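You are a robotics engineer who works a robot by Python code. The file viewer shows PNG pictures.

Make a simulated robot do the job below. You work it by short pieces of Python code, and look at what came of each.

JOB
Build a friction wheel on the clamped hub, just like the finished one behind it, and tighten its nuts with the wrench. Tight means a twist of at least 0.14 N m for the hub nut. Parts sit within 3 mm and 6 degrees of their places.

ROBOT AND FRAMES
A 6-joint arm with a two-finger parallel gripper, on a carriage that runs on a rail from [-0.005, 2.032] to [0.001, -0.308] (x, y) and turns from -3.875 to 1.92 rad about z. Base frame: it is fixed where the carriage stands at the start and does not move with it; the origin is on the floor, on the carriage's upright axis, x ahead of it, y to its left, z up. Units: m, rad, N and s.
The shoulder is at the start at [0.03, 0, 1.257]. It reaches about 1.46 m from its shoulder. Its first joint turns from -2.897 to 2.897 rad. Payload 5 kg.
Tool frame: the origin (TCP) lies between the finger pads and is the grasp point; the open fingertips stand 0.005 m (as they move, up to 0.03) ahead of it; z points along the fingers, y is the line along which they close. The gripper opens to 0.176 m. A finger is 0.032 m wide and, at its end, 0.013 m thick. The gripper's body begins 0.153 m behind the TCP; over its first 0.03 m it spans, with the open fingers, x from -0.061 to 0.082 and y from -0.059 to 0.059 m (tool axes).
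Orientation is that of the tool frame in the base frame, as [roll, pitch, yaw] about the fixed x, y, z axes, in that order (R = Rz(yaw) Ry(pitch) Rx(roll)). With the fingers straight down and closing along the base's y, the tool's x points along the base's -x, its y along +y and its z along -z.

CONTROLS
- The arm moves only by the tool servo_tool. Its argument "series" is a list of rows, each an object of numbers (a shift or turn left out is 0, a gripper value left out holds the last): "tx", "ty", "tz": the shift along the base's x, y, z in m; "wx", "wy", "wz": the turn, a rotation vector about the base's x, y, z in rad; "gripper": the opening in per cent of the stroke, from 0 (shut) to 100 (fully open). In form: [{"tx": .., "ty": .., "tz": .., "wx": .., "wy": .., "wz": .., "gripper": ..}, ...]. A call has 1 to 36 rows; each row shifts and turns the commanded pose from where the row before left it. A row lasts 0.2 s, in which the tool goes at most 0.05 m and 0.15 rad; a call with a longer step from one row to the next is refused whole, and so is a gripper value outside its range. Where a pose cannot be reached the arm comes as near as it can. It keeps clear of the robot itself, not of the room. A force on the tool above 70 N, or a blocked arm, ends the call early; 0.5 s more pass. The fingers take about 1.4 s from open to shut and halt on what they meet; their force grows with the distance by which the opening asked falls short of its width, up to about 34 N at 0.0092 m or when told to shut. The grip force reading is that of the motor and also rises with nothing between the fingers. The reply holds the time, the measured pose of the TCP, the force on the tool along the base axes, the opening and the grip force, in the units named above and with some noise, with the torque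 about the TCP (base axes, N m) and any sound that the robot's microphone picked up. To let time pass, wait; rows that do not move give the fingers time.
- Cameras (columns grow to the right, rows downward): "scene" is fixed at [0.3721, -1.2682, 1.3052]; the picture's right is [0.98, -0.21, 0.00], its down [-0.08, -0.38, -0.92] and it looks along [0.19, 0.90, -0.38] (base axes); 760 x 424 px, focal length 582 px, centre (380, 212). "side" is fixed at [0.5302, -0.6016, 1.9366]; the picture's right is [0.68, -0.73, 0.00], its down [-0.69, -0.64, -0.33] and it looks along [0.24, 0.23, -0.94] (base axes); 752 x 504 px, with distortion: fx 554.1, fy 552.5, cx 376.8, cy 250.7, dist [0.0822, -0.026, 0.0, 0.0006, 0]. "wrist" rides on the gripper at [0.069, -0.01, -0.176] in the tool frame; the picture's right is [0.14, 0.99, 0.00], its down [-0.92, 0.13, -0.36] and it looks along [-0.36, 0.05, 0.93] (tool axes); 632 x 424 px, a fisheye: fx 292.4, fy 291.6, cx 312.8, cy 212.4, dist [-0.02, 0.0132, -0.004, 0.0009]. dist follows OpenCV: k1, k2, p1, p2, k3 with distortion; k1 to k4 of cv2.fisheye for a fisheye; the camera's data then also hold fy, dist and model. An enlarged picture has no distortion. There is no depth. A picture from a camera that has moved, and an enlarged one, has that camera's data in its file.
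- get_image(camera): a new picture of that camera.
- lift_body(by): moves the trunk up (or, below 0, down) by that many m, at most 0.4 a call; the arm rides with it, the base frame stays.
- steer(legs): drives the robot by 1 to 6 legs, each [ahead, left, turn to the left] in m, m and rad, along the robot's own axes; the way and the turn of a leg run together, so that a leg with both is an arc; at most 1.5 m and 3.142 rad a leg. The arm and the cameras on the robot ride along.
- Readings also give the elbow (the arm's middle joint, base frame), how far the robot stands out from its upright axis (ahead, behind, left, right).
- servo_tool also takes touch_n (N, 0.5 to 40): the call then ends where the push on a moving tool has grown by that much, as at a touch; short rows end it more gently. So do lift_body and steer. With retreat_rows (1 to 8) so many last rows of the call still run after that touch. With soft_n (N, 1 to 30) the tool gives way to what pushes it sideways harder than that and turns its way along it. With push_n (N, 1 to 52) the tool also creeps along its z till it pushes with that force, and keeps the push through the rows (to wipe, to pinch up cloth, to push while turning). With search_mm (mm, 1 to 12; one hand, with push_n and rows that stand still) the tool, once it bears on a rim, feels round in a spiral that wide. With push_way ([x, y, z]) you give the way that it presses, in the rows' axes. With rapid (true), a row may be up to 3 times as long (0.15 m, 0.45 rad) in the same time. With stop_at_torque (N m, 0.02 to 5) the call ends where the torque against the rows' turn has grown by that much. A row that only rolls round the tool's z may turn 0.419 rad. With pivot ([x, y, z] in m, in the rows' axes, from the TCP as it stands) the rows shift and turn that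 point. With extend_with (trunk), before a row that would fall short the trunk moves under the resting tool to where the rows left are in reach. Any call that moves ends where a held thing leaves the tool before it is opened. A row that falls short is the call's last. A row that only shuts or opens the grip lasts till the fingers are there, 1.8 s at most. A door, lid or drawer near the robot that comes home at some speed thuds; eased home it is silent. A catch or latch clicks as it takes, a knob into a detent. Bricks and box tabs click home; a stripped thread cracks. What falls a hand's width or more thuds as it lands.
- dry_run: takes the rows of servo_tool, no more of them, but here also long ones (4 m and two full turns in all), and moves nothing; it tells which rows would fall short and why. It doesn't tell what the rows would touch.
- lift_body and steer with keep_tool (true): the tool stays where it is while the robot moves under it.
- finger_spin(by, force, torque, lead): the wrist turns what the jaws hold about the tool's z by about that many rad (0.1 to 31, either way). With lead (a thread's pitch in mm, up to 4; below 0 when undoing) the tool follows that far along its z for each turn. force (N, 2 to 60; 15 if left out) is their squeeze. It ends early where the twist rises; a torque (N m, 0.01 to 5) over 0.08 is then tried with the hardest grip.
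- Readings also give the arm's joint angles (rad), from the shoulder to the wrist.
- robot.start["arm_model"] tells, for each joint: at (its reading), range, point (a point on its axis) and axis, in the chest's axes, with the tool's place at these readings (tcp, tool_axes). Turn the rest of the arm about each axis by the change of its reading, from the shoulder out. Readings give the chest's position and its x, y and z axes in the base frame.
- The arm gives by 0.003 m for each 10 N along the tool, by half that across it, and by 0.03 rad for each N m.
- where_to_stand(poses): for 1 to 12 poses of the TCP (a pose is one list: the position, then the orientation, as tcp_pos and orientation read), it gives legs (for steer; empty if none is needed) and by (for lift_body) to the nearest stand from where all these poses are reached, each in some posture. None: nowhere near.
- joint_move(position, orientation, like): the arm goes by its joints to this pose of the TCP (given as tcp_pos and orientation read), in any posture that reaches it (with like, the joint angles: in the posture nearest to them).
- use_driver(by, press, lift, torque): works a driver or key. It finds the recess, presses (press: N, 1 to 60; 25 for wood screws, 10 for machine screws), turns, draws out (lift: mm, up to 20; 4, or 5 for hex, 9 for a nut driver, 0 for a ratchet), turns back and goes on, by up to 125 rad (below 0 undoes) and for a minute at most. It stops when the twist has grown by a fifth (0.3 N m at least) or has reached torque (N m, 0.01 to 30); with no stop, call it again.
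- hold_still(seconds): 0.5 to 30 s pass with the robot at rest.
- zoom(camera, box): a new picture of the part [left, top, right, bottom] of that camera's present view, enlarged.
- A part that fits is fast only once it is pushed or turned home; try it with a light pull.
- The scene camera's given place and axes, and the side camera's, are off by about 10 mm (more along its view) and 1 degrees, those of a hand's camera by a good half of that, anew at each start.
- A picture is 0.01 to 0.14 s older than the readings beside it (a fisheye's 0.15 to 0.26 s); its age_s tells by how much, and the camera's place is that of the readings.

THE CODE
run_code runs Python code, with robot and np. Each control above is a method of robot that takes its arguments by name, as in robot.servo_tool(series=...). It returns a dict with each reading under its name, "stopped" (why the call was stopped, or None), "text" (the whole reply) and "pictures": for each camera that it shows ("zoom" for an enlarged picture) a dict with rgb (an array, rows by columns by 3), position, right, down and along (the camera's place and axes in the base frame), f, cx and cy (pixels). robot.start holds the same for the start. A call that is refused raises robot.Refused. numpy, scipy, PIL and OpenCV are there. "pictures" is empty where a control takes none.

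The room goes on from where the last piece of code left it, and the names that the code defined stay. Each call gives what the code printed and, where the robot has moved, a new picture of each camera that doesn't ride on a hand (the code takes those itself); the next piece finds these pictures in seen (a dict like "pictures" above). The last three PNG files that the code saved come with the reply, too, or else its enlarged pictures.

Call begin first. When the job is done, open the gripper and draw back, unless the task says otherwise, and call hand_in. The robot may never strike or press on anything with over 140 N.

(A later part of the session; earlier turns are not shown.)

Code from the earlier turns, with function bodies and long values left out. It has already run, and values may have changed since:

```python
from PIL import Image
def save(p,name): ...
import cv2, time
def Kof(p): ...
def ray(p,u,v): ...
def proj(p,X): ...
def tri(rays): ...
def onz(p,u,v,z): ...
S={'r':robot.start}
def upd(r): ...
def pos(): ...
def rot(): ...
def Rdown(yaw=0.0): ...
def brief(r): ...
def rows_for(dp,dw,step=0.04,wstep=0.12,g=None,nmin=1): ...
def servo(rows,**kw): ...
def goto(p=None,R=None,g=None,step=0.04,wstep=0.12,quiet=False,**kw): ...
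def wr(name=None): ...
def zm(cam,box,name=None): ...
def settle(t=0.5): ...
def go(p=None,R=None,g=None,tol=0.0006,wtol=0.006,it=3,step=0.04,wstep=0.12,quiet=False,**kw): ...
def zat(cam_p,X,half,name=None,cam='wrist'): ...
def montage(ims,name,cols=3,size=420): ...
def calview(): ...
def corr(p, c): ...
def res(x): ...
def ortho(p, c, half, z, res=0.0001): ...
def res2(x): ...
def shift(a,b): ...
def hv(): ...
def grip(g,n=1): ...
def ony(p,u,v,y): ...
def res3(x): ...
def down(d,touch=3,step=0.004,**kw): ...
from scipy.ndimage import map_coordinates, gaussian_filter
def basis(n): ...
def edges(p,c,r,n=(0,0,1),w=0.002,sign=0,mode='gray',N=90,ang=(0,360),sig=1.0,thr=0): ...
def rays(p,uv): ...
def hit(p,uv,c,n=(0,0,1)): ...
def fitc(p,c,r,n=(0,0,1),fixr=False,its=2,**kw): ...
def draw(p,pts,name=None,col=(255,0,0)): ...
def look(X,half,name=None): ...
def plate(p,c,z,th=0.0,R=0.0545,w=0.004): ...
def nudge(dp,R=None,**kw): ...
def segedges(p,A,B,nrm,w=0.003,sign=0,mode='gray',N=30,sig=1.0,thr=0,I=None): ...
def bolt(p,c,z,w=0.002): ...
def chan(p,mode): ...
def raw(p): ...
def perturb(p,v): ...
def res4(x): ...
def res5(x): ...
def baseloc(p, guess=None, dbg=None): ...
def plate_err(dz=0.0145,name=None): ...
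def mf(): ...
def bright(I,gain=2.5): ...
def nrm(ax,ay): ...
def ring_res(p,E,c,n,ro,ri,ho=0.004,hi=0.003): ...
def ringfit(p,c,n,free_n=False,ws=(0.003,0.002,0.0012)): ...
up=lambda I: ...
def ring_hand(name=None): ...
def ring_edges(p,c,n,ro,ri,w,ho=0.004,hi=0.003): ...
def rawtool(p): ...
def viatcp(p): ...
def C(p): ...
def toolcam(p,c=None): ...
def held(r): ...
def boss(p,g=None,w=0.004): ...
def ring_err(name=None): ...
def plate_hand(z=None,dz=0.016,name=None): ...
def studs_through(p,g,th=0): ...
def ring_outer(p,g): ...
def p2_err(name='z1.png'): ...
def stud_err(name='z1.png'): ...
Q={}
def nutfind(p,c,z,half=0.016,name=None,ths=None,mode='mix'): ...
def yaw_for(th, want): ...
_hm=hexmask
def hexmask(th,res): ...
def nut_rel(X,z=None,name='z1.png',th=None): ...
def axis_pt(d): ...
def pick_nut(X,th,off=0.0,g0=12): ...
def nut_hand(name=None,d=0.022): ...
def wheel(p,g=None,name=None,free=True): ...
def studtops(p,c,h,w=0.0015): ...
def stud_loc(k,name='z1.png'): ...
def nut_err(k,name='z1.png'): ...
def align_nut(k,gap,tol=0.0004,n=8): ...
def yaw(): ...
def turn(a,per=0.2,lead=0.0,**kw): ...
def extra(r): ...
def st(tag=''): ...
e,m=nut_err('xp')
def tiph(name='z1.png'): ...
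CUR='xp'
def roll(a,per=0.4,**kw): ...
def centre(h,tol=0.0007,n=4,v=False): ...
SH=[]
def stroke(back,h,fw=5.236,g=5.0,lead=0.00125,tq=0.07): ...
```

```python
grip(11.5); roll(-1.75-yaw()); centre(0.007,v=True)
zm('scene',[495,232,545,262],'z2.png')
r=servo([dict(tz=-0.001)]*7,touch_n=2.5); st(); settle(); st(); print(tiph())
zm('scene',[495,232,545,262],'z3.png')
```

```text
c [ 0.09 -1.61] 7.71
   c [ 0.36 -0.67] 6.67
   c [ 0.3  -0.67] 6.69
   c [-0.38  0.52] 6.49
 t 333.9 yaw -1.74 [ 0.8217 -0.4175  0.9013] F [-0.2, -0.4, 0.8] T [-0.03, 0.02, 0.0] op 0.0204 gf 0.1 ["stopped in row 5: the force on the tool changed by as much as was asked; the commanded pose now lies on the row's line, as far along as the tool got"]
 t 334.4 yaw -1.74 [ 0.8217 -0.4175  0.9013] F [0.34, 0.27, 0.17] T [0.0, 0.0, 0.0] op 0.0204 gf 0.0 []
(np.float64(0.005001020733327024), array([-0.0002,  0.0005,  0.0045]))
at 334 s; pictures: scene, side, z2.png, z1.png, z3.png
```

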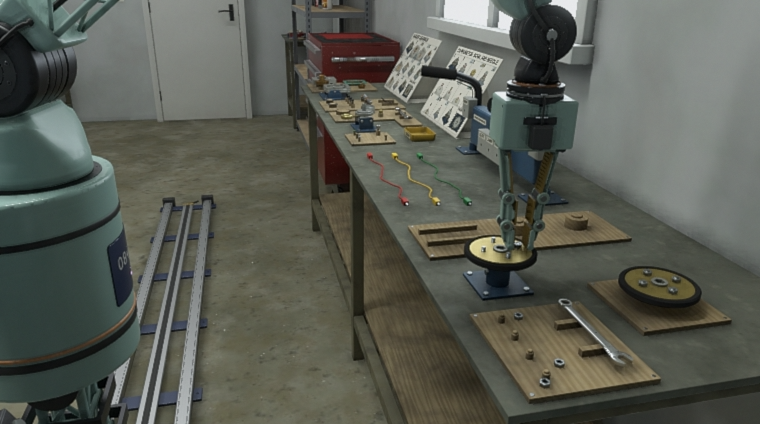

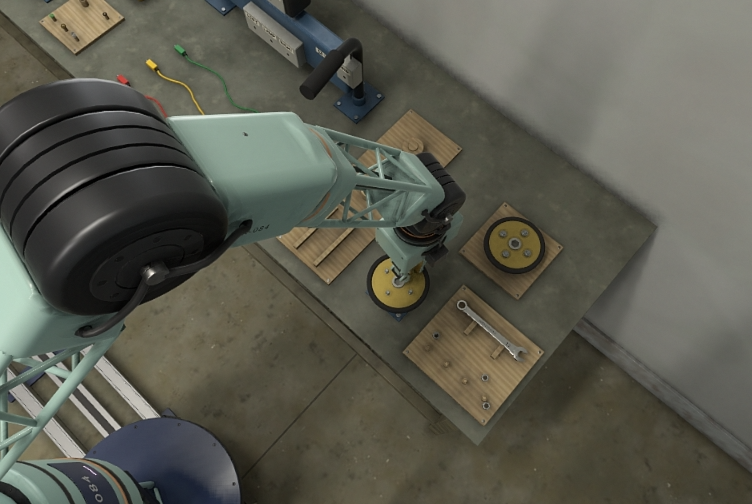

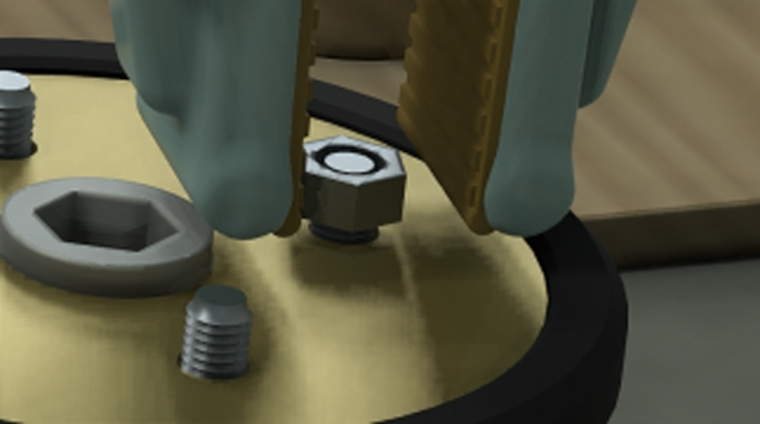

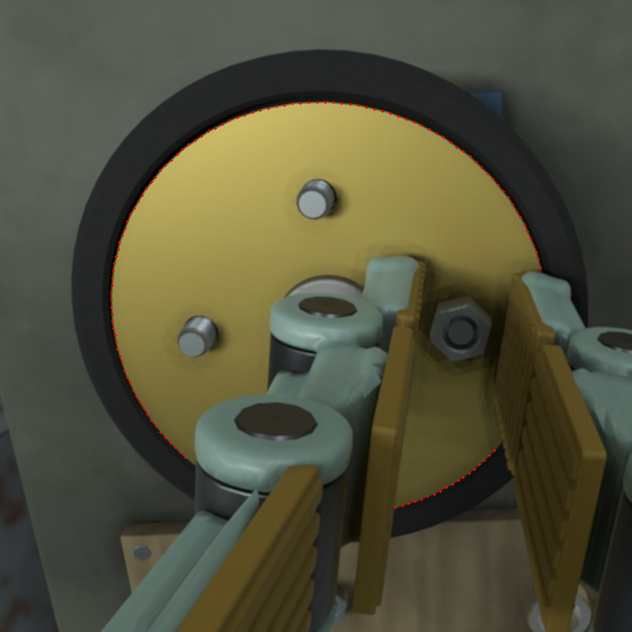

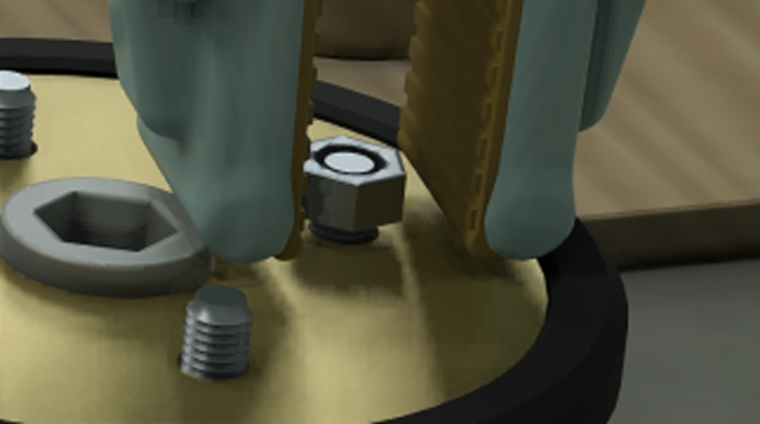

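```python
def centre(h,tol=0.0007,n=6,v=False,lo=-0.0007,hi=0.0004):
    for i in range(n):
        settle(); t,e=tiph(); dz=h-t
        if v: print('   c',(e[:2]*1e3).round(2),round(t*1e3,2))
        if (np.linalg.norm(e[:2])<tol and lo<dz<hi) or i==n-1: break
        k=0.6 if np.linalg.norm(e[:2])>tol*0.7 else 0
        servo([dict(tx=e[0]*k,ty=e[1]*k,tz=dz*0.7)])
    return t,e
def stroke(h,y0=2.30,fw=5.236,g=5.0,lead=0.0,tq=0.07,shot=True):
    grip(11.5)
    if tiph()[0]<h-0.0002: servo([dict(tz=0.0012)])
    r=roll(-1.75-yaw()) if yaw()<-1.9 else None
    if shot: SH.append(zm('scene',SBOX)['rgb'])
    r=roll(y0-yaw())
    if r['stopped']: st('back'); return r
    t,e=centre(h); grip(g); op=S['r']['opening']; gf=S['r']['gripper_force']
    r=turn(-fw,per=0.2,lead=lead,stop_at_torque=tq); T=r['ft_torque']; ex=extra(r); settle(); t2,e2=tiph()
    print('tip %.1f->%.1f'%(t*1e3,t2*1e3),(e[:2]*1e3).round(1),'op',op,S['r']['opening'],'gf',gf,S['r']['gripper_force'],'yaw %.2f'%yaw(),'F',S['r']['mean force'],'T',T,ex)
    return r
SBOX=[495,232,545,262]; SH=[]
servo([dict(tz=0.0015)])
for i in range(3):
    r=stroke(0.0062,shot=i>0)
    if r['stopped']: break
grip(11.5); servo([dict(tz=0.001)]); roll(-1.75-yaw()); SH.append(zm('scene',SBOX)['rgb']); montage(SH,'m.png',cols=2,size=600)
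```

```text
tip 6.3->5.0 [0.2 0.2] op 0.0131 0.0131 gf 13.2 13.1 yaw -2.94 F [1.04, -3.86, 0.52] T [-0.05, 0.08, -0.02] []
tip 6.5->8.0 [-0.1  0.1] op 0.0133 0.0081 gf 11.6 0.1 yaw -1.44 F [0.16, -0.28, -0.06] T [0.02, 0.04, -0.04] ['stopped in row 21: the held thing left the tool; the commanded pose is now the measured one']
at 363 s; pictures: scene, side, z1.png, m.png
```

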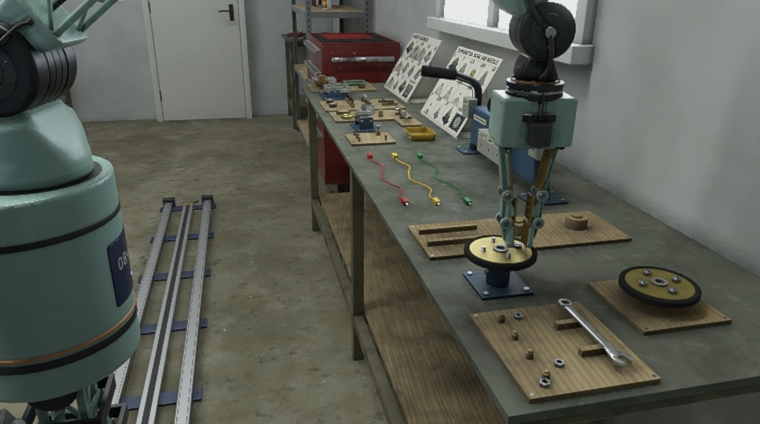

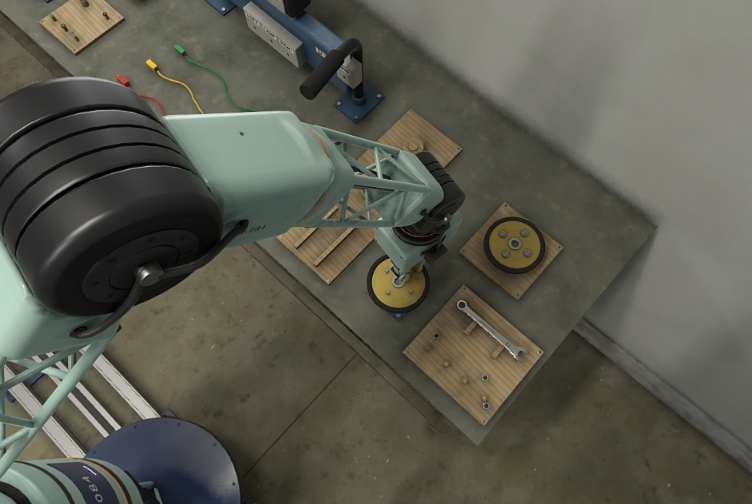

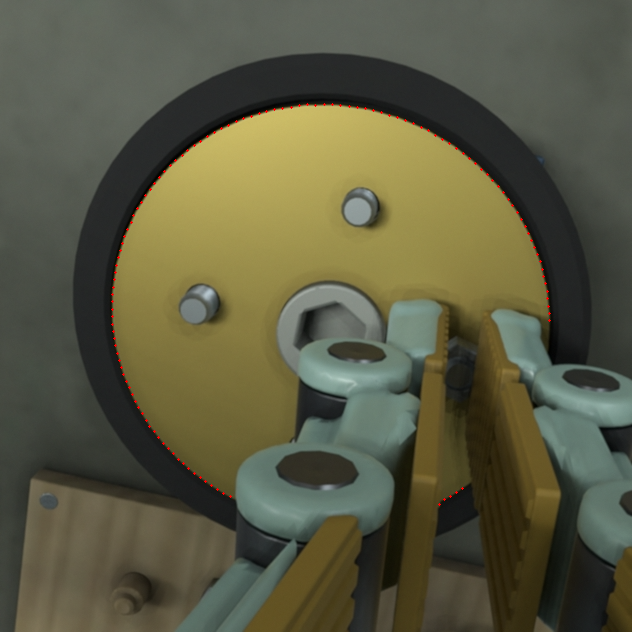

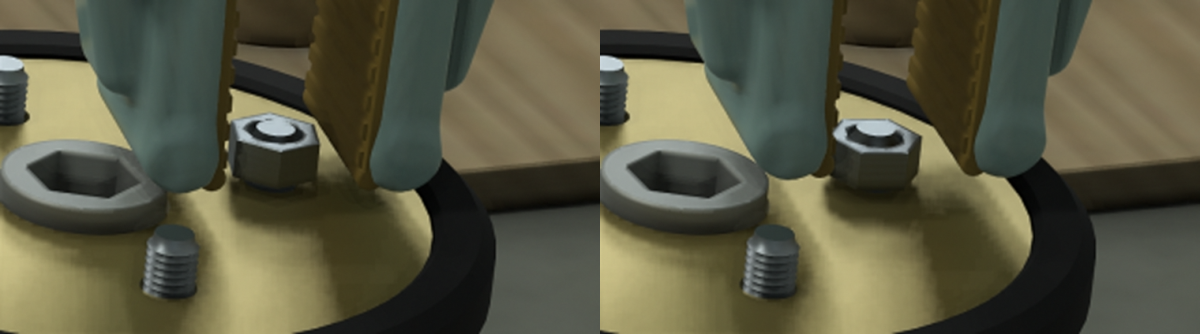

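```python
OFF=0.011
def edge_err(name='z1.png'):
    s_,n=stud_loc(CUR,name); e=s_-(pos()+rot().apply([OFF,0,0.0285])); return 0.0095-e[2],e
def edge_centre(h,tol=0.0008,n=6,v=False):
    for i in range(n):
        settle(); t,e=edge_err(); dz=h-t
        if v: print('   c',(e[:2]*1e3).round(2),round(t*1e3,2),S['r']['mean force'])
        if (np.linalg.norm(e[:2])<tol and abs(dz)<0.0006) or i==n-1: break
        k=0.65 if np.linalg.norm(e[:2])>tol*0.7 else 0
        r=servo(rows_for(np.array([e[0]*k,e[1]*k,dz*0.75]),np.zeros(3),step=0.003),touch_n=5)
        if r['stopped']: st('centre')
    return t,e
def arc(a,lever,per=0.14,dz=0.0,**kw):
    n=int(np.ceil(abs(a)/per)); return servo([dict(wz=a/n,tz=dz/n) for _ in range(n)],pivot=[float(v) for v in lever],**kw)
def edge_stroke(yc,g=5.0,amp=0.90,h=0.003):
    grip(11.3); r=arc(yc+amp-yaw(),rot().apply([OFF,0,0]),stop_at_torque=0.15)
    if r['stopped']: st('back')
    t,e=edge_centre(h,n=4); grip(g); op=S['r']['opening']; gf=S['r']['gripper_force']
    r=arc(yc-amp-yaw(),rot().apply([OFF,0,0]),per=0.1,dz=-0.0003,stop_at_torque=0.09); ex=extra(r); T0=r['ft_torque'][2]; settle()
    print('tip %.1f'%(t*1e3),(e[:2]*1e3).round(1),'op',op,S['r']['opening'],'gf',gf,S['r']['gripper_force'],'yaw %.2f'%(yaw()-yc),'F',S['r']['mean force'],'Tz',T0,S['r']['ft_torque'][2],ex)
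    SH.append(zm('wrist',[295,160,355,220])['rgb'])
    return r
SH=[]
grip(11.3); roll(0-yaw()); edge_centre(0.0075,v=True); edge_centre(0.003,v=True)
for i in range(2):
    r=edge_stroke(0)
    if r['stopped']: break
montage(SH,'m.png',cols=3,size=450); zm('scene',SBOX,'z2.png')
```

```text
c [12.25 -0.69] 9.25 [-0.04, 0.08, 0.44]
   c [ 4.42 -0.1 ] 8.12 [0.25, 0.21, 0.07]
   c [1.48 0.54] 7.2 [-0.14, -0.3, 0.13]
   c [ 0.3 -0.2] 7.15 [-0.03, -0.06, 0.07]
   c [ 0.33 -0.23] 7.23 [0.0, -0.26, -0.07]
   c [ 0.26 -0.19] 3.68 [-0.35, -0.18, 0.2]
   c [ 0.27 -0.17] 3.66 [0.46, 0.02, -0.35]
   c [ 0.26 -0.19] 3.67 [0.13, -0.06, 0.06]
   c [ 0.27 -0.13] 3.3 [-0.38, 0.01, 0.8]
centre t 377.2 yaw 0.90 [ 0.8301 -0.4083  0.8999] F [-0.2, 0.2, -0.9] T [0.02, 0.0, 0.0] op 0.02 gf 0.0 ["stopped in row 1: the force on the tool changed by as much as was asked; the commanded pose now lies on the row's line, as far along as the tool got"]
tip 3.1 [-0.2  0.1] op 0.013 0.013 gf 14.7 14.7 yaw 0.45 F [-0.09, -0.96, -0.17] Tz -0.01 0.04 ['stopped in row 6: the torque grew by the amount asked; the commanded pose is now the measured one']
at 382 s; pictures: scene, side, z1.png, m.png, z2.png
```

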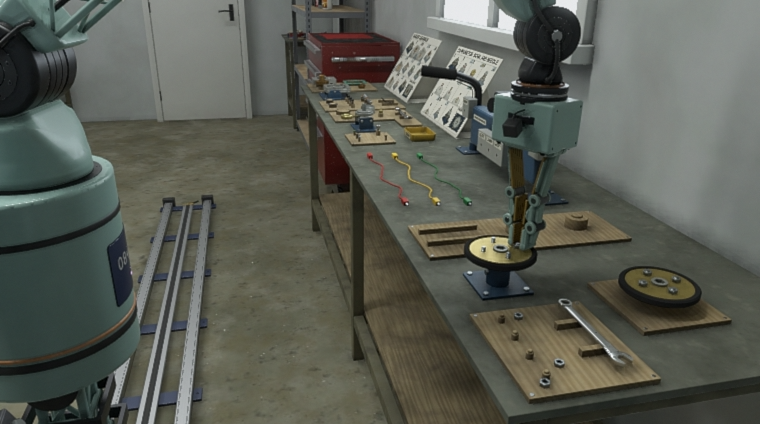

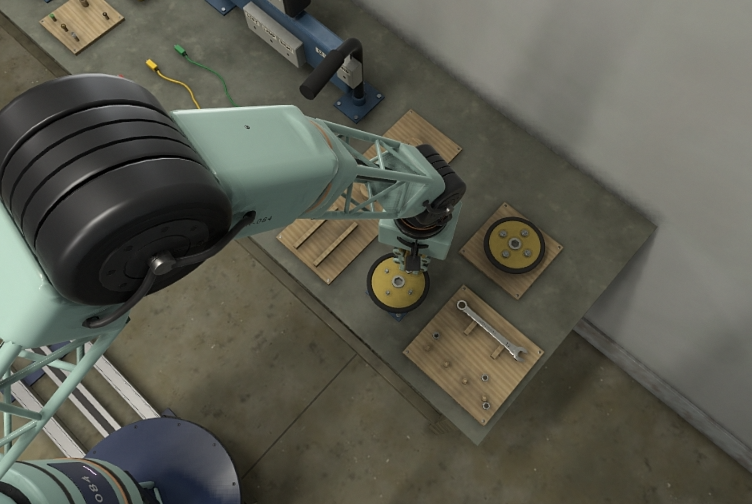

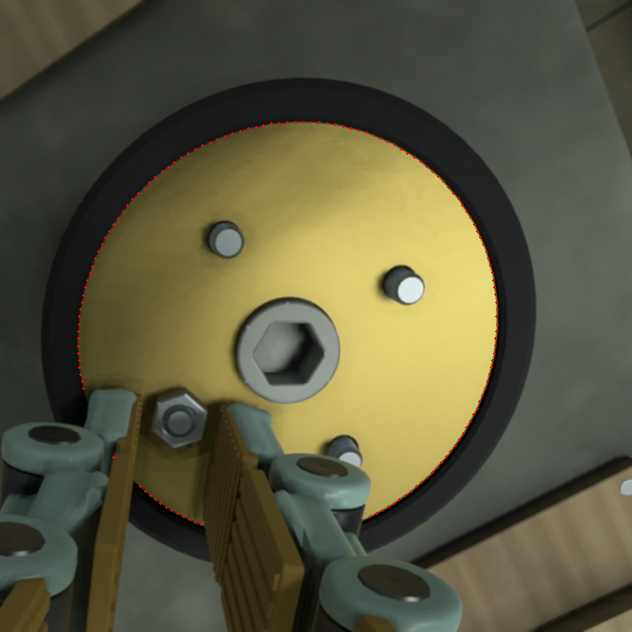

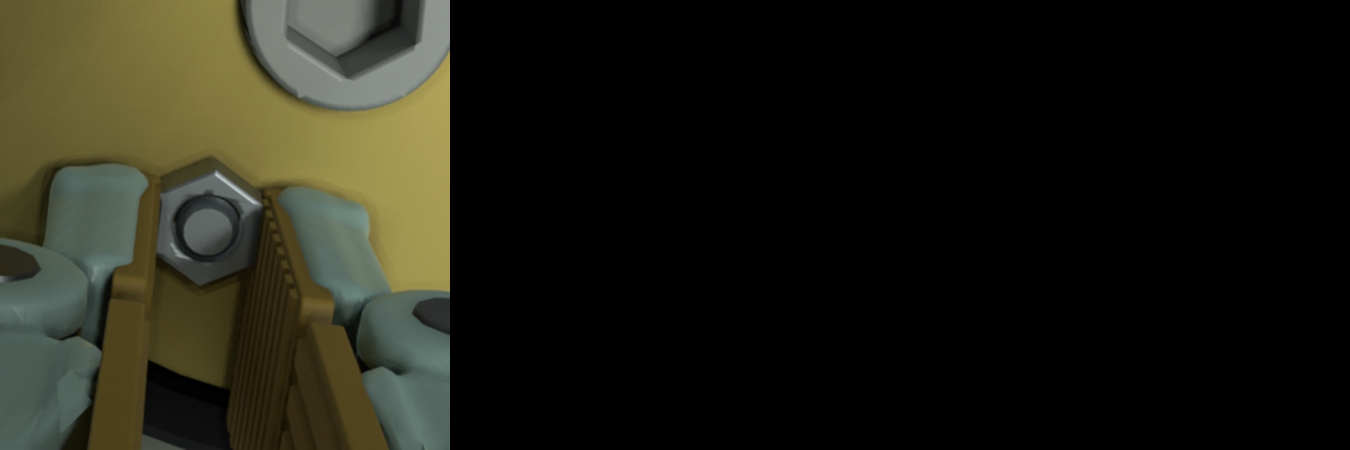

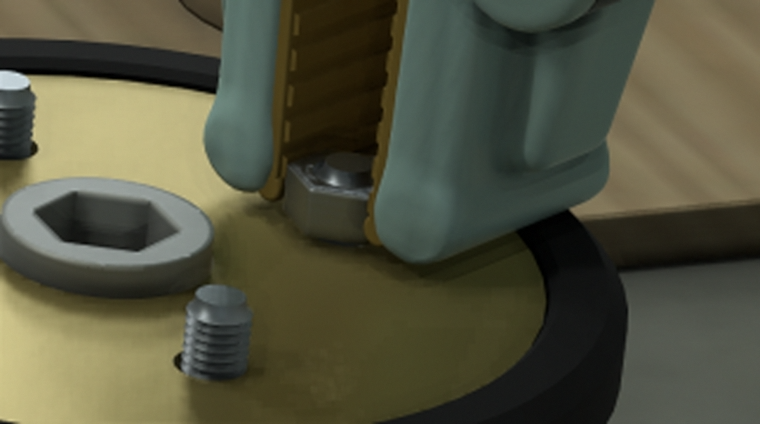

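```python
def edge_stroke(yc,g=5.0,amp=0.90,h=0.0041,tq=0.09):
    grip(11.3)
    t,e=edge_err()
    if t<h-0.0005: servo([dict(tz=0.0012)])
    r=arc(yc+amp-yaw(),rot().apply([OFF,0,0]),stop_at_torque=0.15)
    if r['stopped']: st('back')
    t,e=edge_centre(h,n=5); grip(g); op=S['r']['opening']; gf=S['r']['gripper_force']
    r=arc(yc-amp-yaw(),rot().apply([OFF,0,0]),per=0.1,stop_at_torque=tq); ex=extra(r); T0=r['ft_torque'][2]; settle()
    t2,e2=edge_err()
    print('tip %.1f>%.1f'%(t*1e3,t2*1e3),(e[:2]*1e3).round(1),'op',op,S['r']['opening'],'gf',gf,S['r']['gripper_force'],'yaw %.2f'%(yaw()-yc),'F',S['r']['mean force'],'Tz',T0,S['r']['ft_torque'][2],[x[:45] for x in ex])
    SH.append(zm('wrist',[295,160,355,220])['rgb'])
    return r
SH=[]
for i in range(5):
    r=edge_stroke(0)
    if r['stopped']: break
montage(SH,'m.png',cols=3,size=450); zm('scene',SBOX,'z2.png')
```

```text
tip 3.8>3.5 [-0.2  0.5] op 0.0148 0.0145 gf 19.6 16.8 yaw -0.90 F [-0.79, -2.77, -0.18] Tz 0.02 0.02 []
tip 4.6>4.4 [-0.6  0.2] op 0.0133 0.0133 gf 13.3 13.1 yaw -0.14 F [0.26, -1.34, 0.69] Tz 0.02 0.01 ['stopped in row 11: the torque grew by the amo']
at 403 s; pictures: scene, side, z1.png, m.png, z2.png
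```

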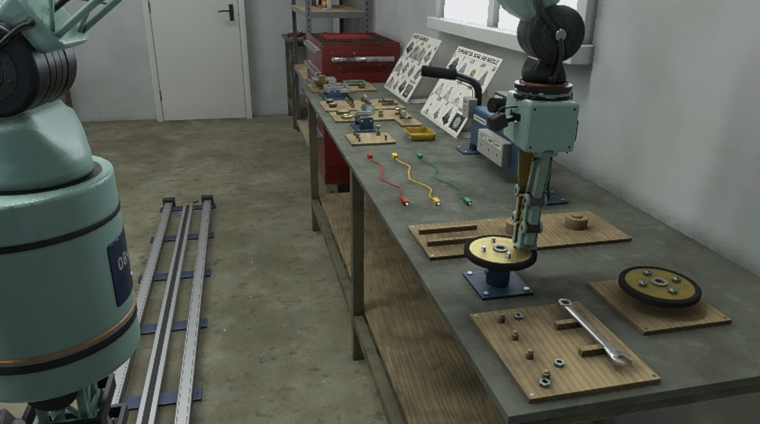

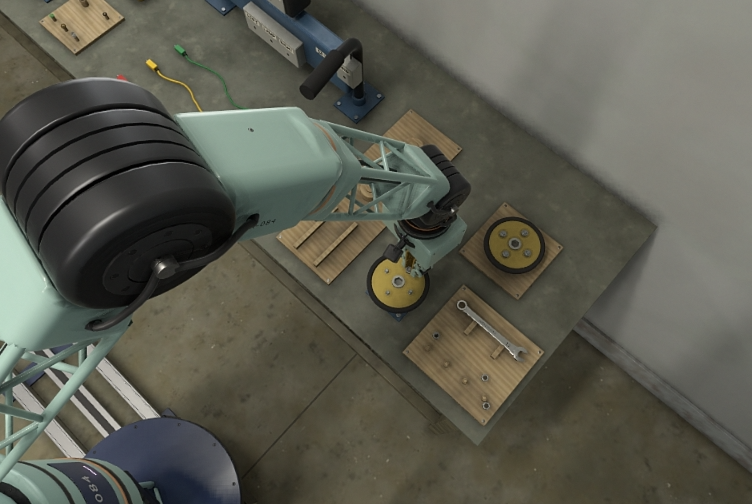

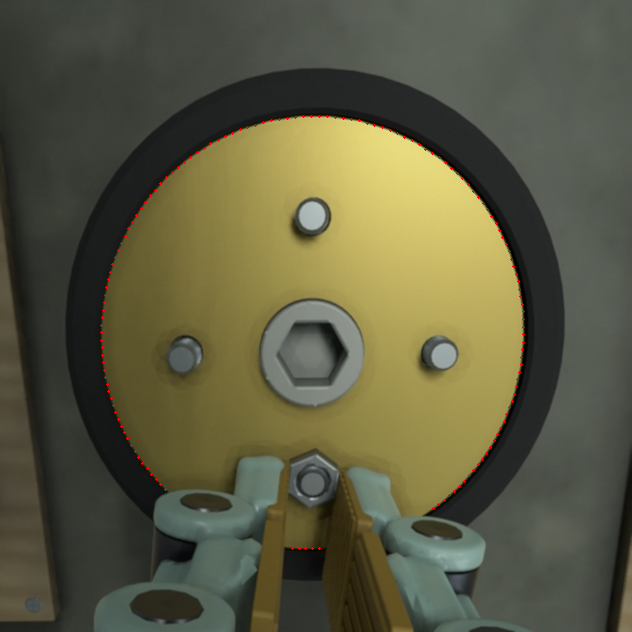

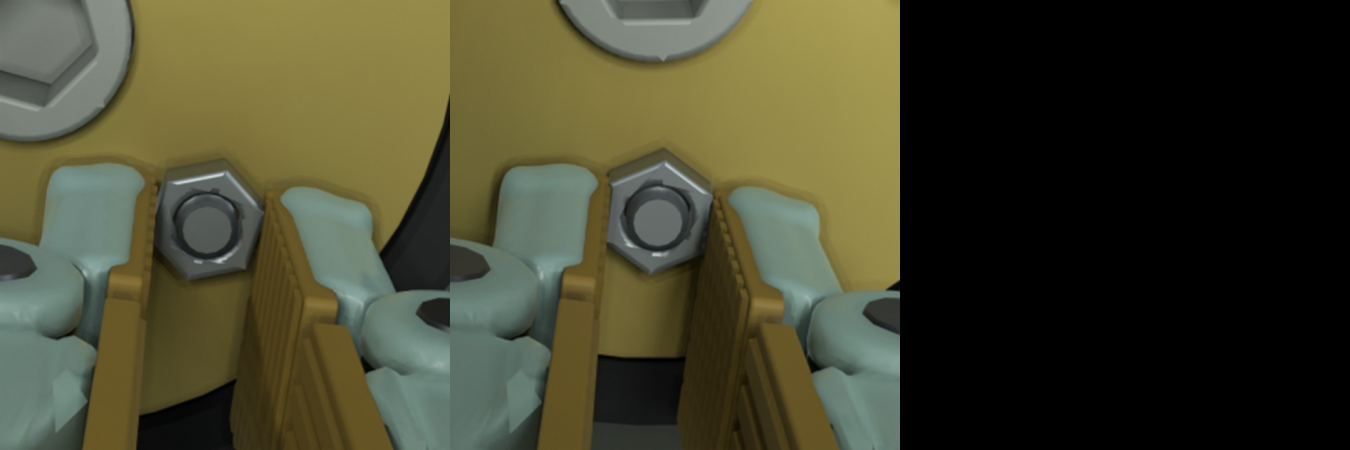

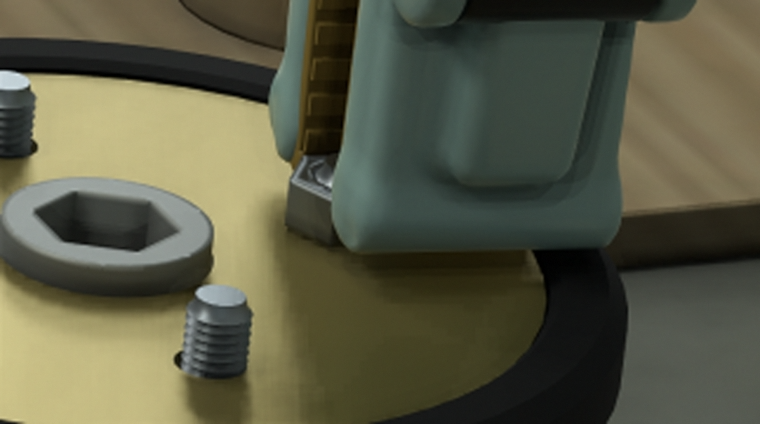

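```python
SH=[]
def tz(n=4):
    v=[]
    for i in range(n):
        r=settle(); F=np.array(r['ft_force']); v.append(np.r_[r['ft_torque'][2]-np.cross(rot().apply([OFF,0,0]),r['mean force'])[2],r['mean force']])
    return np.mean(v,0)
for i in range(3):
    r=arc(-0.25,rot().apply([OFF,0,0]),per=0.09); print('yaw %.2f'%yaw(),r['opening'],r['gripper_force'],tz(),extra(r)); SH.append(zm('wrist',[295,160,355,220])['rgb'])
montage(SH,'m.png',cols=3,size=450)
a=zm('scene',SBOX)['rgb']; b=zm('scene',[645,265,695,295])['rgb']; montage([a,b],'z2.png',cols=2,size=700)
```

```text
yaw -0.39 0.0133 12.8 [ 0.0031 -1.6025 -2.72    2.1675] []
yaw -0.64 0.0133 12.8 [ 0.0121 -1.6275 -3.3625  2.3025] []
yaw -0.89 0.0133 12.5 [ 0.0077 -0.69   -3.8175  0.14  ] []
at 412 s; pictures: scene, side, m.png, z2.png
```

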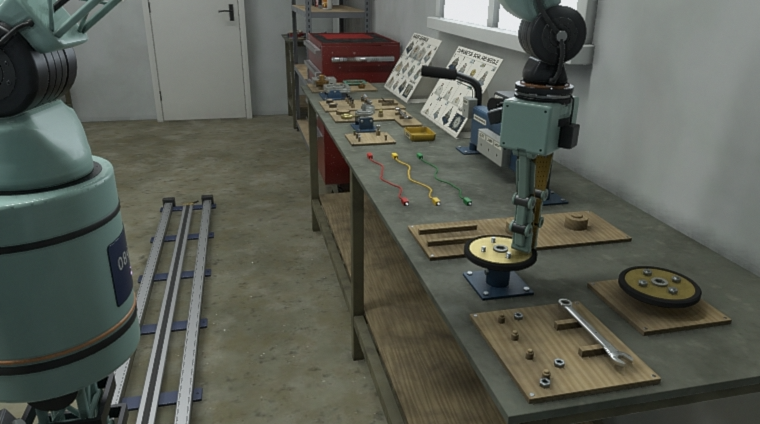

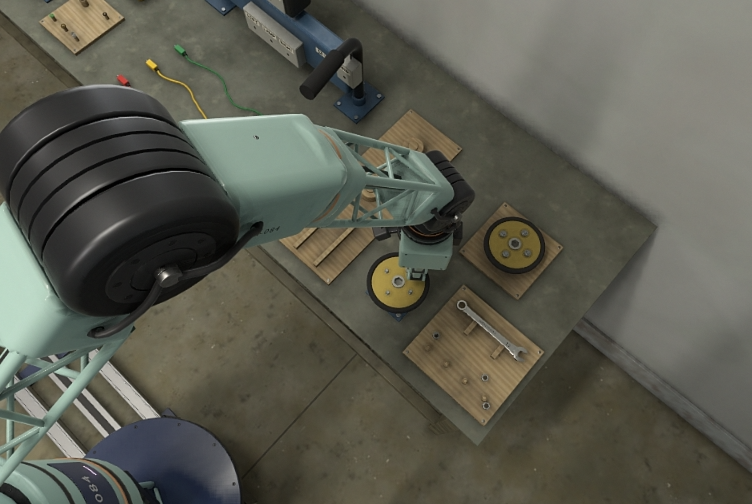

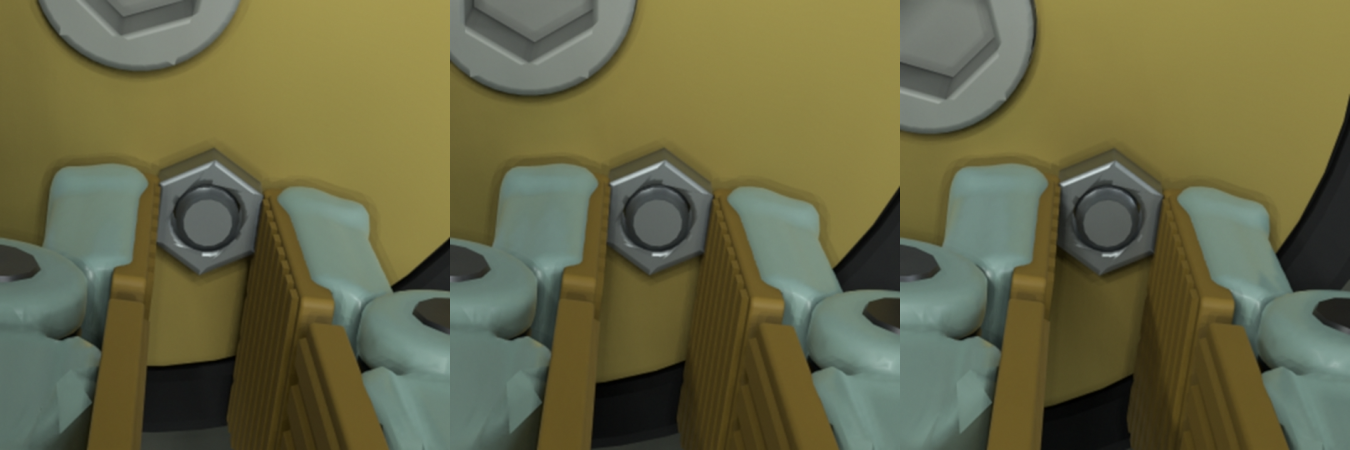

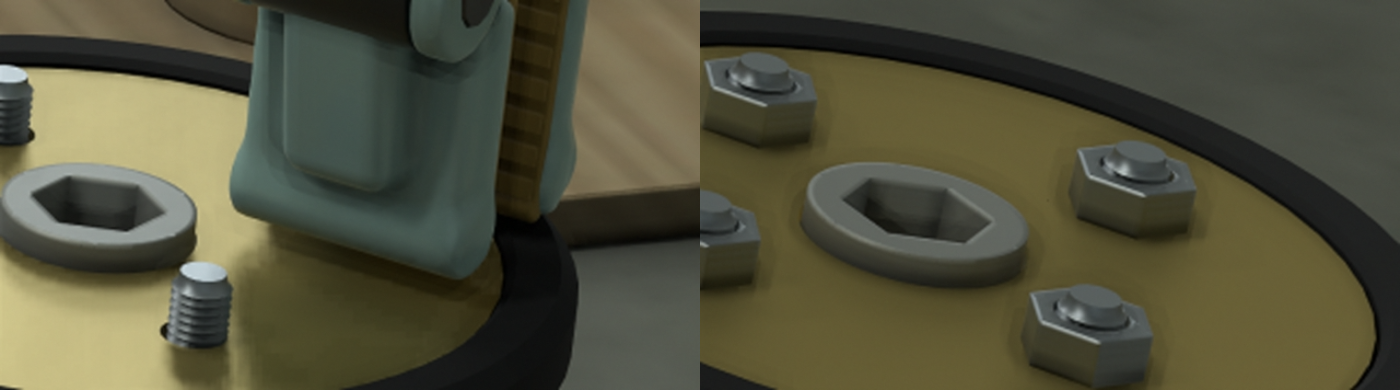

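```python
def hexfit(p,c,name=None):
    # turn (mod 60 deg) and centre of a nut's top face on the wheel, from its six top edges
    res=0.0001; O=ortho(p,c,0.0115,c[2],res); q={'rgb':O}
    Y=gaussian_filter(chan(q,'yel'),1); F=np.clip((45-Y)/30,0,1).astype(np.float32); best=None
    for th in np.radians(np.arange(-30,30,1.0)):
        T=_hm(th,res,af=0.0130,rh=-1,pad=0.0015); r=cv2.matchTemplate(F,T,cv2.TM_CCOEFF_NORMED); j,i=np.unravel_index(r.argmax(),r.shape)
        if best is None or r.max()>best[0]: best=(r.max(),th,j+(T.shape[0]-1)/2,i+(T.shape[1]-1)/2)
    s,th,j,i=best; n=O.shape[0]; X=np.array([c[0]+(j-(n-1)/2)*res,c[1]+(i-(n-1)/2)*res,c[2]])
    D=cv2.resize(O,None,fx=2,fy=2,interpolation=cv2.INTER_CUBIC)
    P=np.array([[2*i+1+2*0.0075/res*np.sin(th+np.pi/6+k*np.pi/3),2*j+1+2*0.0075/res*np.cos(th+np.pi/6+k*np.pi/3)] for k in range(6)])
    cv2.polylines(D,[P.round().astype(np.int32)],True,(255,0,0),1)
    if name: Image.fromarray(D).save(name)
    return X,th,float(s),D
def nut_angle(k):
    w=C(wr()); s_,n=stud_loc(k,None); c=s_-[0,0,0.0025]; p=C(zat(w,c,0.02)); return hexfit(p,c)
def wrap60(a): return (a+np.pi/6)%(np.pi/3)-np.pi/6
def edge_stroke(yc,g=5.0,amp=0.90,h=0.0042,tq=0.14):
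    grip(11.3)
    t,e=edge_err()
    if t<h-0.0005: servo([dict(tz=0.0012)])
    r=arc(yc+amp-yaw(),rot().apply([OFF,0,0]),stop_at_torque=0.2)
    if r['stopped']: st('back')
    t,e=edge_centre(h,n=5); grip(g); settle(); op=S['r']['opening']; gf=S['r']['gripper_force']
    a0=nut_angle(CUR)[1]-yaw(); lags=[]; seated=False
    for part in range(3):
        r=arc(-2*amp/3,rot().apply([OFF,0,0]),per=0.1,stop_at_torque=tq); ex=extra(r); T=tz(1)
        X,a,s,D=nut_angle(CUR); lag=np.degrees(wrap60(a-yaw()-a0)); lags.append((round(lag),round(T[0],2),S['r']['opening'],bool(ex)))
        if abs(lag)>7 or ex: break
    print('tip %.1f'%(t*1e3),(e[:2]*1e3).round(1),'op',op,'gf',gf,'rel0 %.0f'%np.degrees(wrap60(a0-np.pi/6)),'yaw %.2f'%(yaw()-yc),'F',S['r']['mean force'],[tuple(map(float,l)) for l in lags],[x[:45] for x in ex])
    SH.append(D)
    return abs(lag)>7 or bool(ex)
SH=[]
for i in range(5):
    if edge_stroke(0): break
montage(SH,'m.png',cols=5,size=300); zm('scene',SBOX,'z2.png')
```

```text
tip 4.1 [-0.2  0.1] op 0.015 gf 18.9 rel0 17 yaw -0.30 F [3.16, -2.47, 0.22] [(-7.0, 0.01, 0.0139, 0.0), (-17.0, 0.01, 0.0133, 0.0)] []
at 424 s; pictures: scene, side, z1.png, m.png, z2.png
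```

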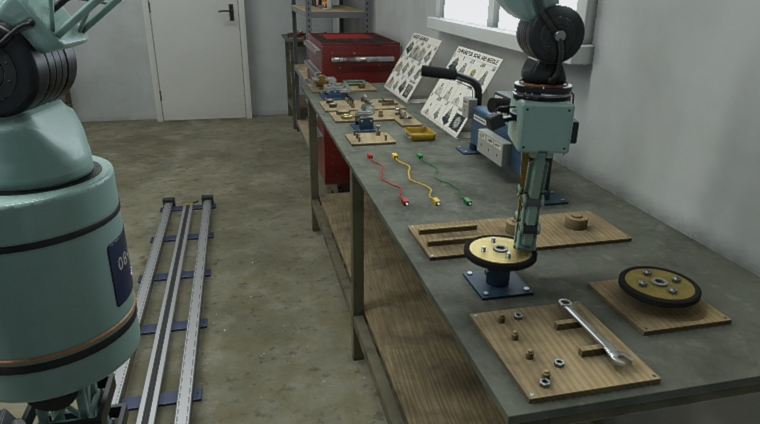

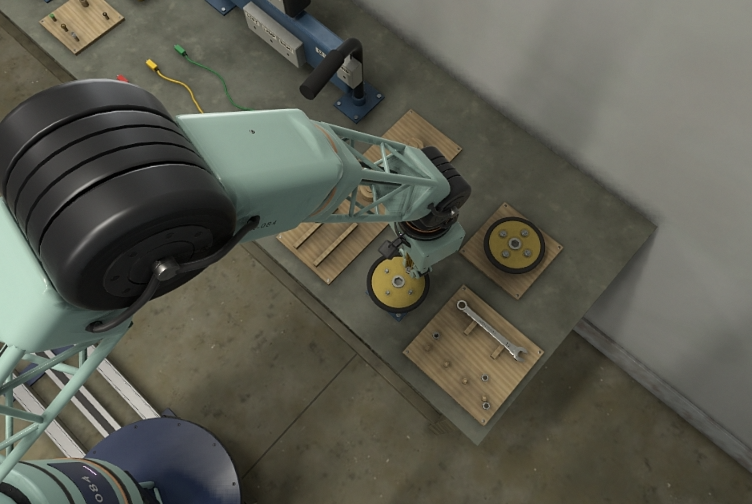

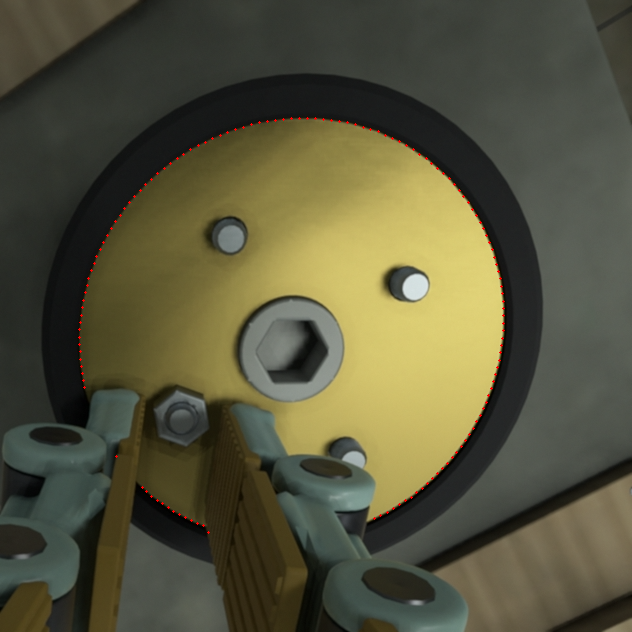

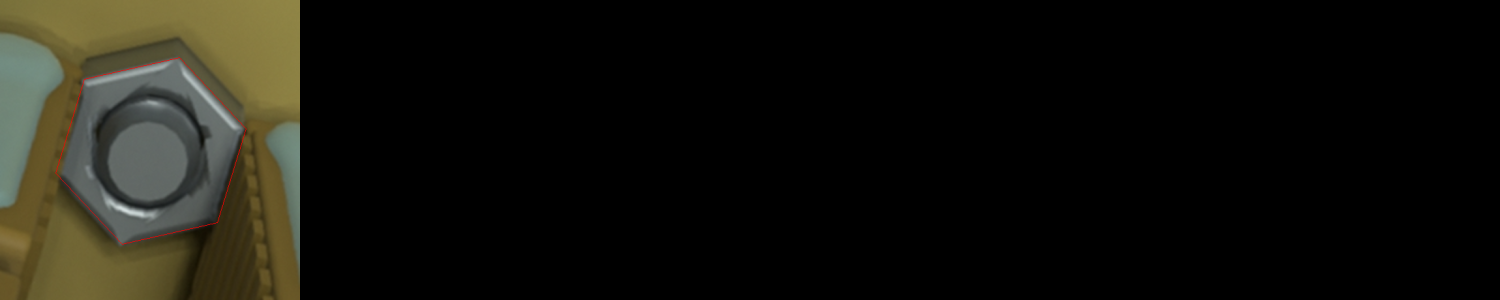

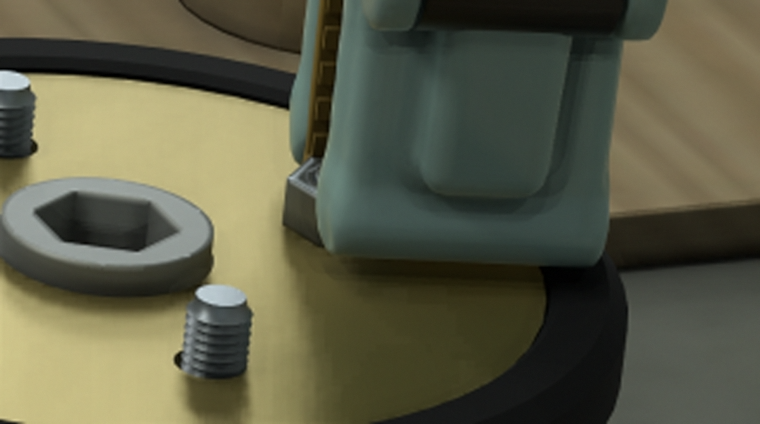

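```python
def edge_stroke(yc,g=5.0,amp=0.90,h=0.0042,tq=0.14):
    grip(11.3)
    t,e=edge_err()
    if t<h-0.0005: servo([dict(tz=0.0012)])
    r=arc(yc+amp-yaw(),rot().apply([OFF,0,0]),stop_at_torque=0.2)
    if r['stopped']: st('back')
    t,e=edge_centre(h,n=5); grip(g); settle(); op=S['r']['opening']; gf=S['r']['gripper_force']
    a0=nut_angle(CUR)[1]-yaw(); log=[round(np.degrees(wrap60(a0-np.pi/6)))]; seated=False
    for part in range(4):
        y0=yaw(); r=arc(-2*amp/4,rot().apply([OFF,0,0]),per=0.1,stop_at_torque=tq); ex=extra(r); T=tz(1)
        X,a,s,D=nut_angle(CUR); lag=np.degrees(wrap60(a-yaw()-a0)); a0=a-yaw(); log.append((round(lag),round(float(T[0]),2),S['r']['opening']))
        seated=(lag>8 and T[0]>0.02) or lag>16 or bool(ex)
        if seated: break
    print('tip %.1f'%(t*1e3),(e[:2]*1e3).round(1),'op',op,'gf',gf,'yaw %.2f'%(yaw()-yc),'F',S['r']['mean force'],log,[x[:45] for x in ex])
    SH.append(D)
    return seated
SH=[]
for i in range(5):
    if edge_stroke(0): break
montage(SH,'m.png',cols=5,size=300); zm('scene',SBOX,'z2.png')
```

```text
tip 4.1 [0.6 0.1] op 0.0133 gf 12.9 yaw -0.89 F [-2.3, -8.63, 1.4] [0, (0, -0.03, 0.0133), (-1, -0.0, 0.0133), (1, 0.06, 0.0133), (3, 0.1, 0.0138)] []
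tip 3.7 [-0.3  0.6] op 0.0147 gf 19.2 yaw 0.43 F [-2.23, 2.64, 0.01] [22, (26, -0.04, 0.0143)] []
at 446 s; pictures: scene, side, z1.png, m.png, z2.png
```

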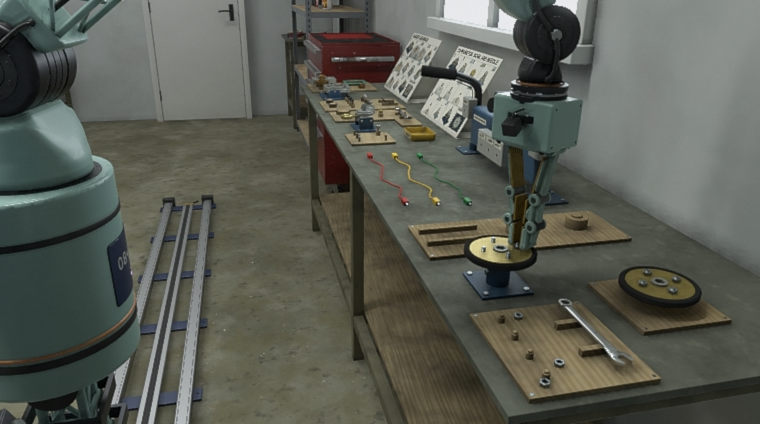

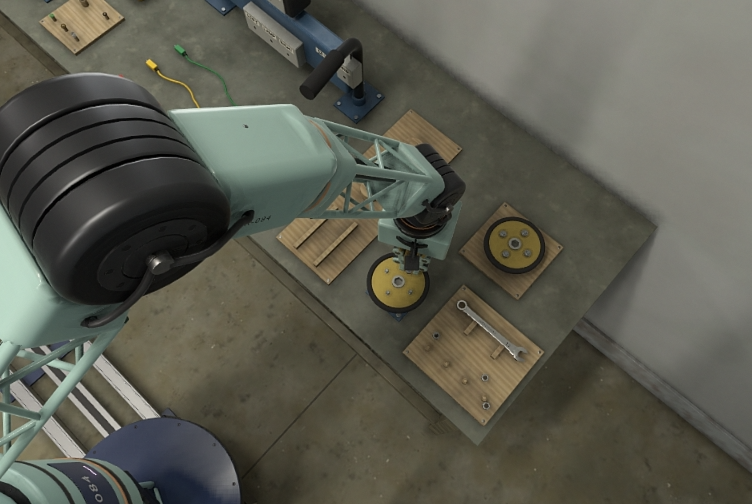

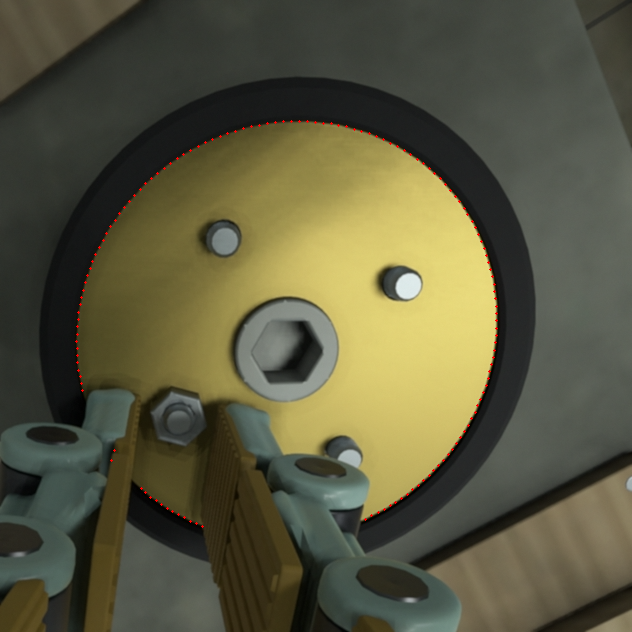

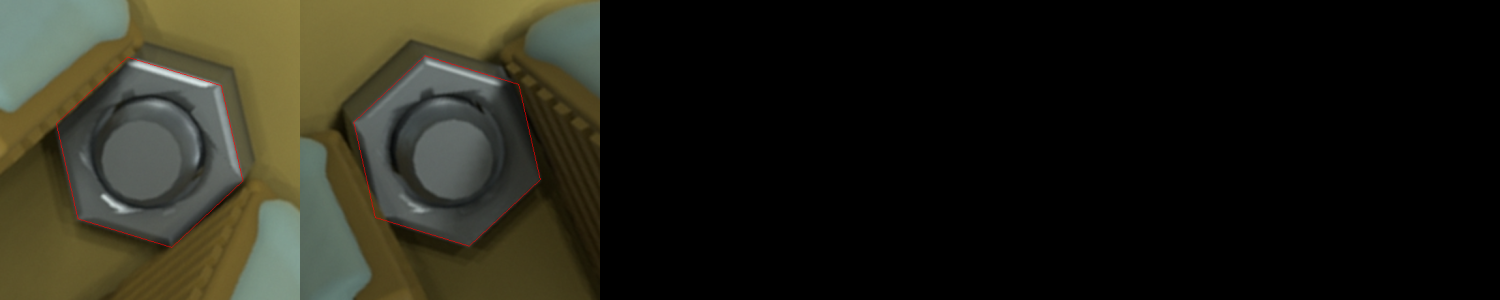

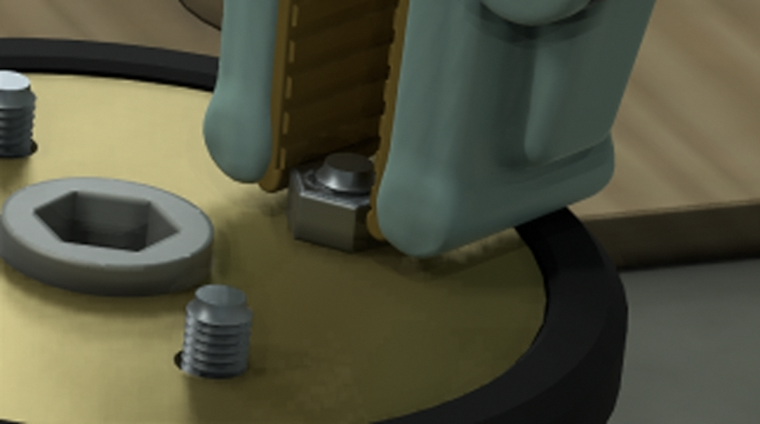

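```python
def leave(h=0.04):
    grip(11.3); servo([dict(tz=0.003)]*2,touch_n=6); goto(pos()+[0,0,h],step=0.015,quiet=True)
def fetch(k,want=0.0,off=0.0):
    y=yaw_for(Q[k+'th'],want); X=Q[k].copy(); X[2]=0.8165; T=X-Rdown(y).apply([off,0,0])
    if abs(yaw()-y)>0.3: roll(y-yaw(),per=0.3)
    go([T[0],T[1],0.92],Rdown(y),g=12,it=0,quiet=True)
    go([T[0],T[1],0.853],Rdown(y),it=0,step=0.015,quiet=True)
    X,th,s,p=nut_rel(X); print(X,np.degrees(th),s)
    if s<0.7: raise RuntimeError('nut not found')
    y=yaw_for(th,y)
    if abs(y-yaw())>0.02: nudge([0,0,0],Rdown(y))
    X,th,zt=pick_nut(X,th,off)
    grip(8.5); grip(0); settle(); st('grip')
    held(servo([dict(tz=0.002)]*4)); settle(); X,th,s,z=nut_hand('z2.png'); print('in hand',X,np.degrees(th),s,S['r']['opening'])
    return X
leave()
zm('scene',[470,220,560,280],'z3.png')
XH=fetch('nD')
```

```text
[ 0.7707 -0.5396  0.8165] -20.0 0.9637616
touch True [ 0.7718 -0.5396  0.8382]
  [ 0.58 -0.29 -0.  ] -0.9 -20.0 0.97 [-0.22, 0.01, 0.0]
  [-0.1  -0.76  0.  ] -0.3 -20.0 0.96 [0.08, 0.12, -0.42]
grip t 460.8 yaw 0.17 [ 0.7706 -0.5391  0.8386] F [-0.35, -0.16, 0.12] T [-0.01, -0.02, 0.0] op 0.0128 gf 33.8 []
in hand [-0.0005 -0.0001  0.022 ] 31.0 0.68515474 0.0128
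at 462 s; pictures: scene, side, z3.png, z1.png, z2.png
```

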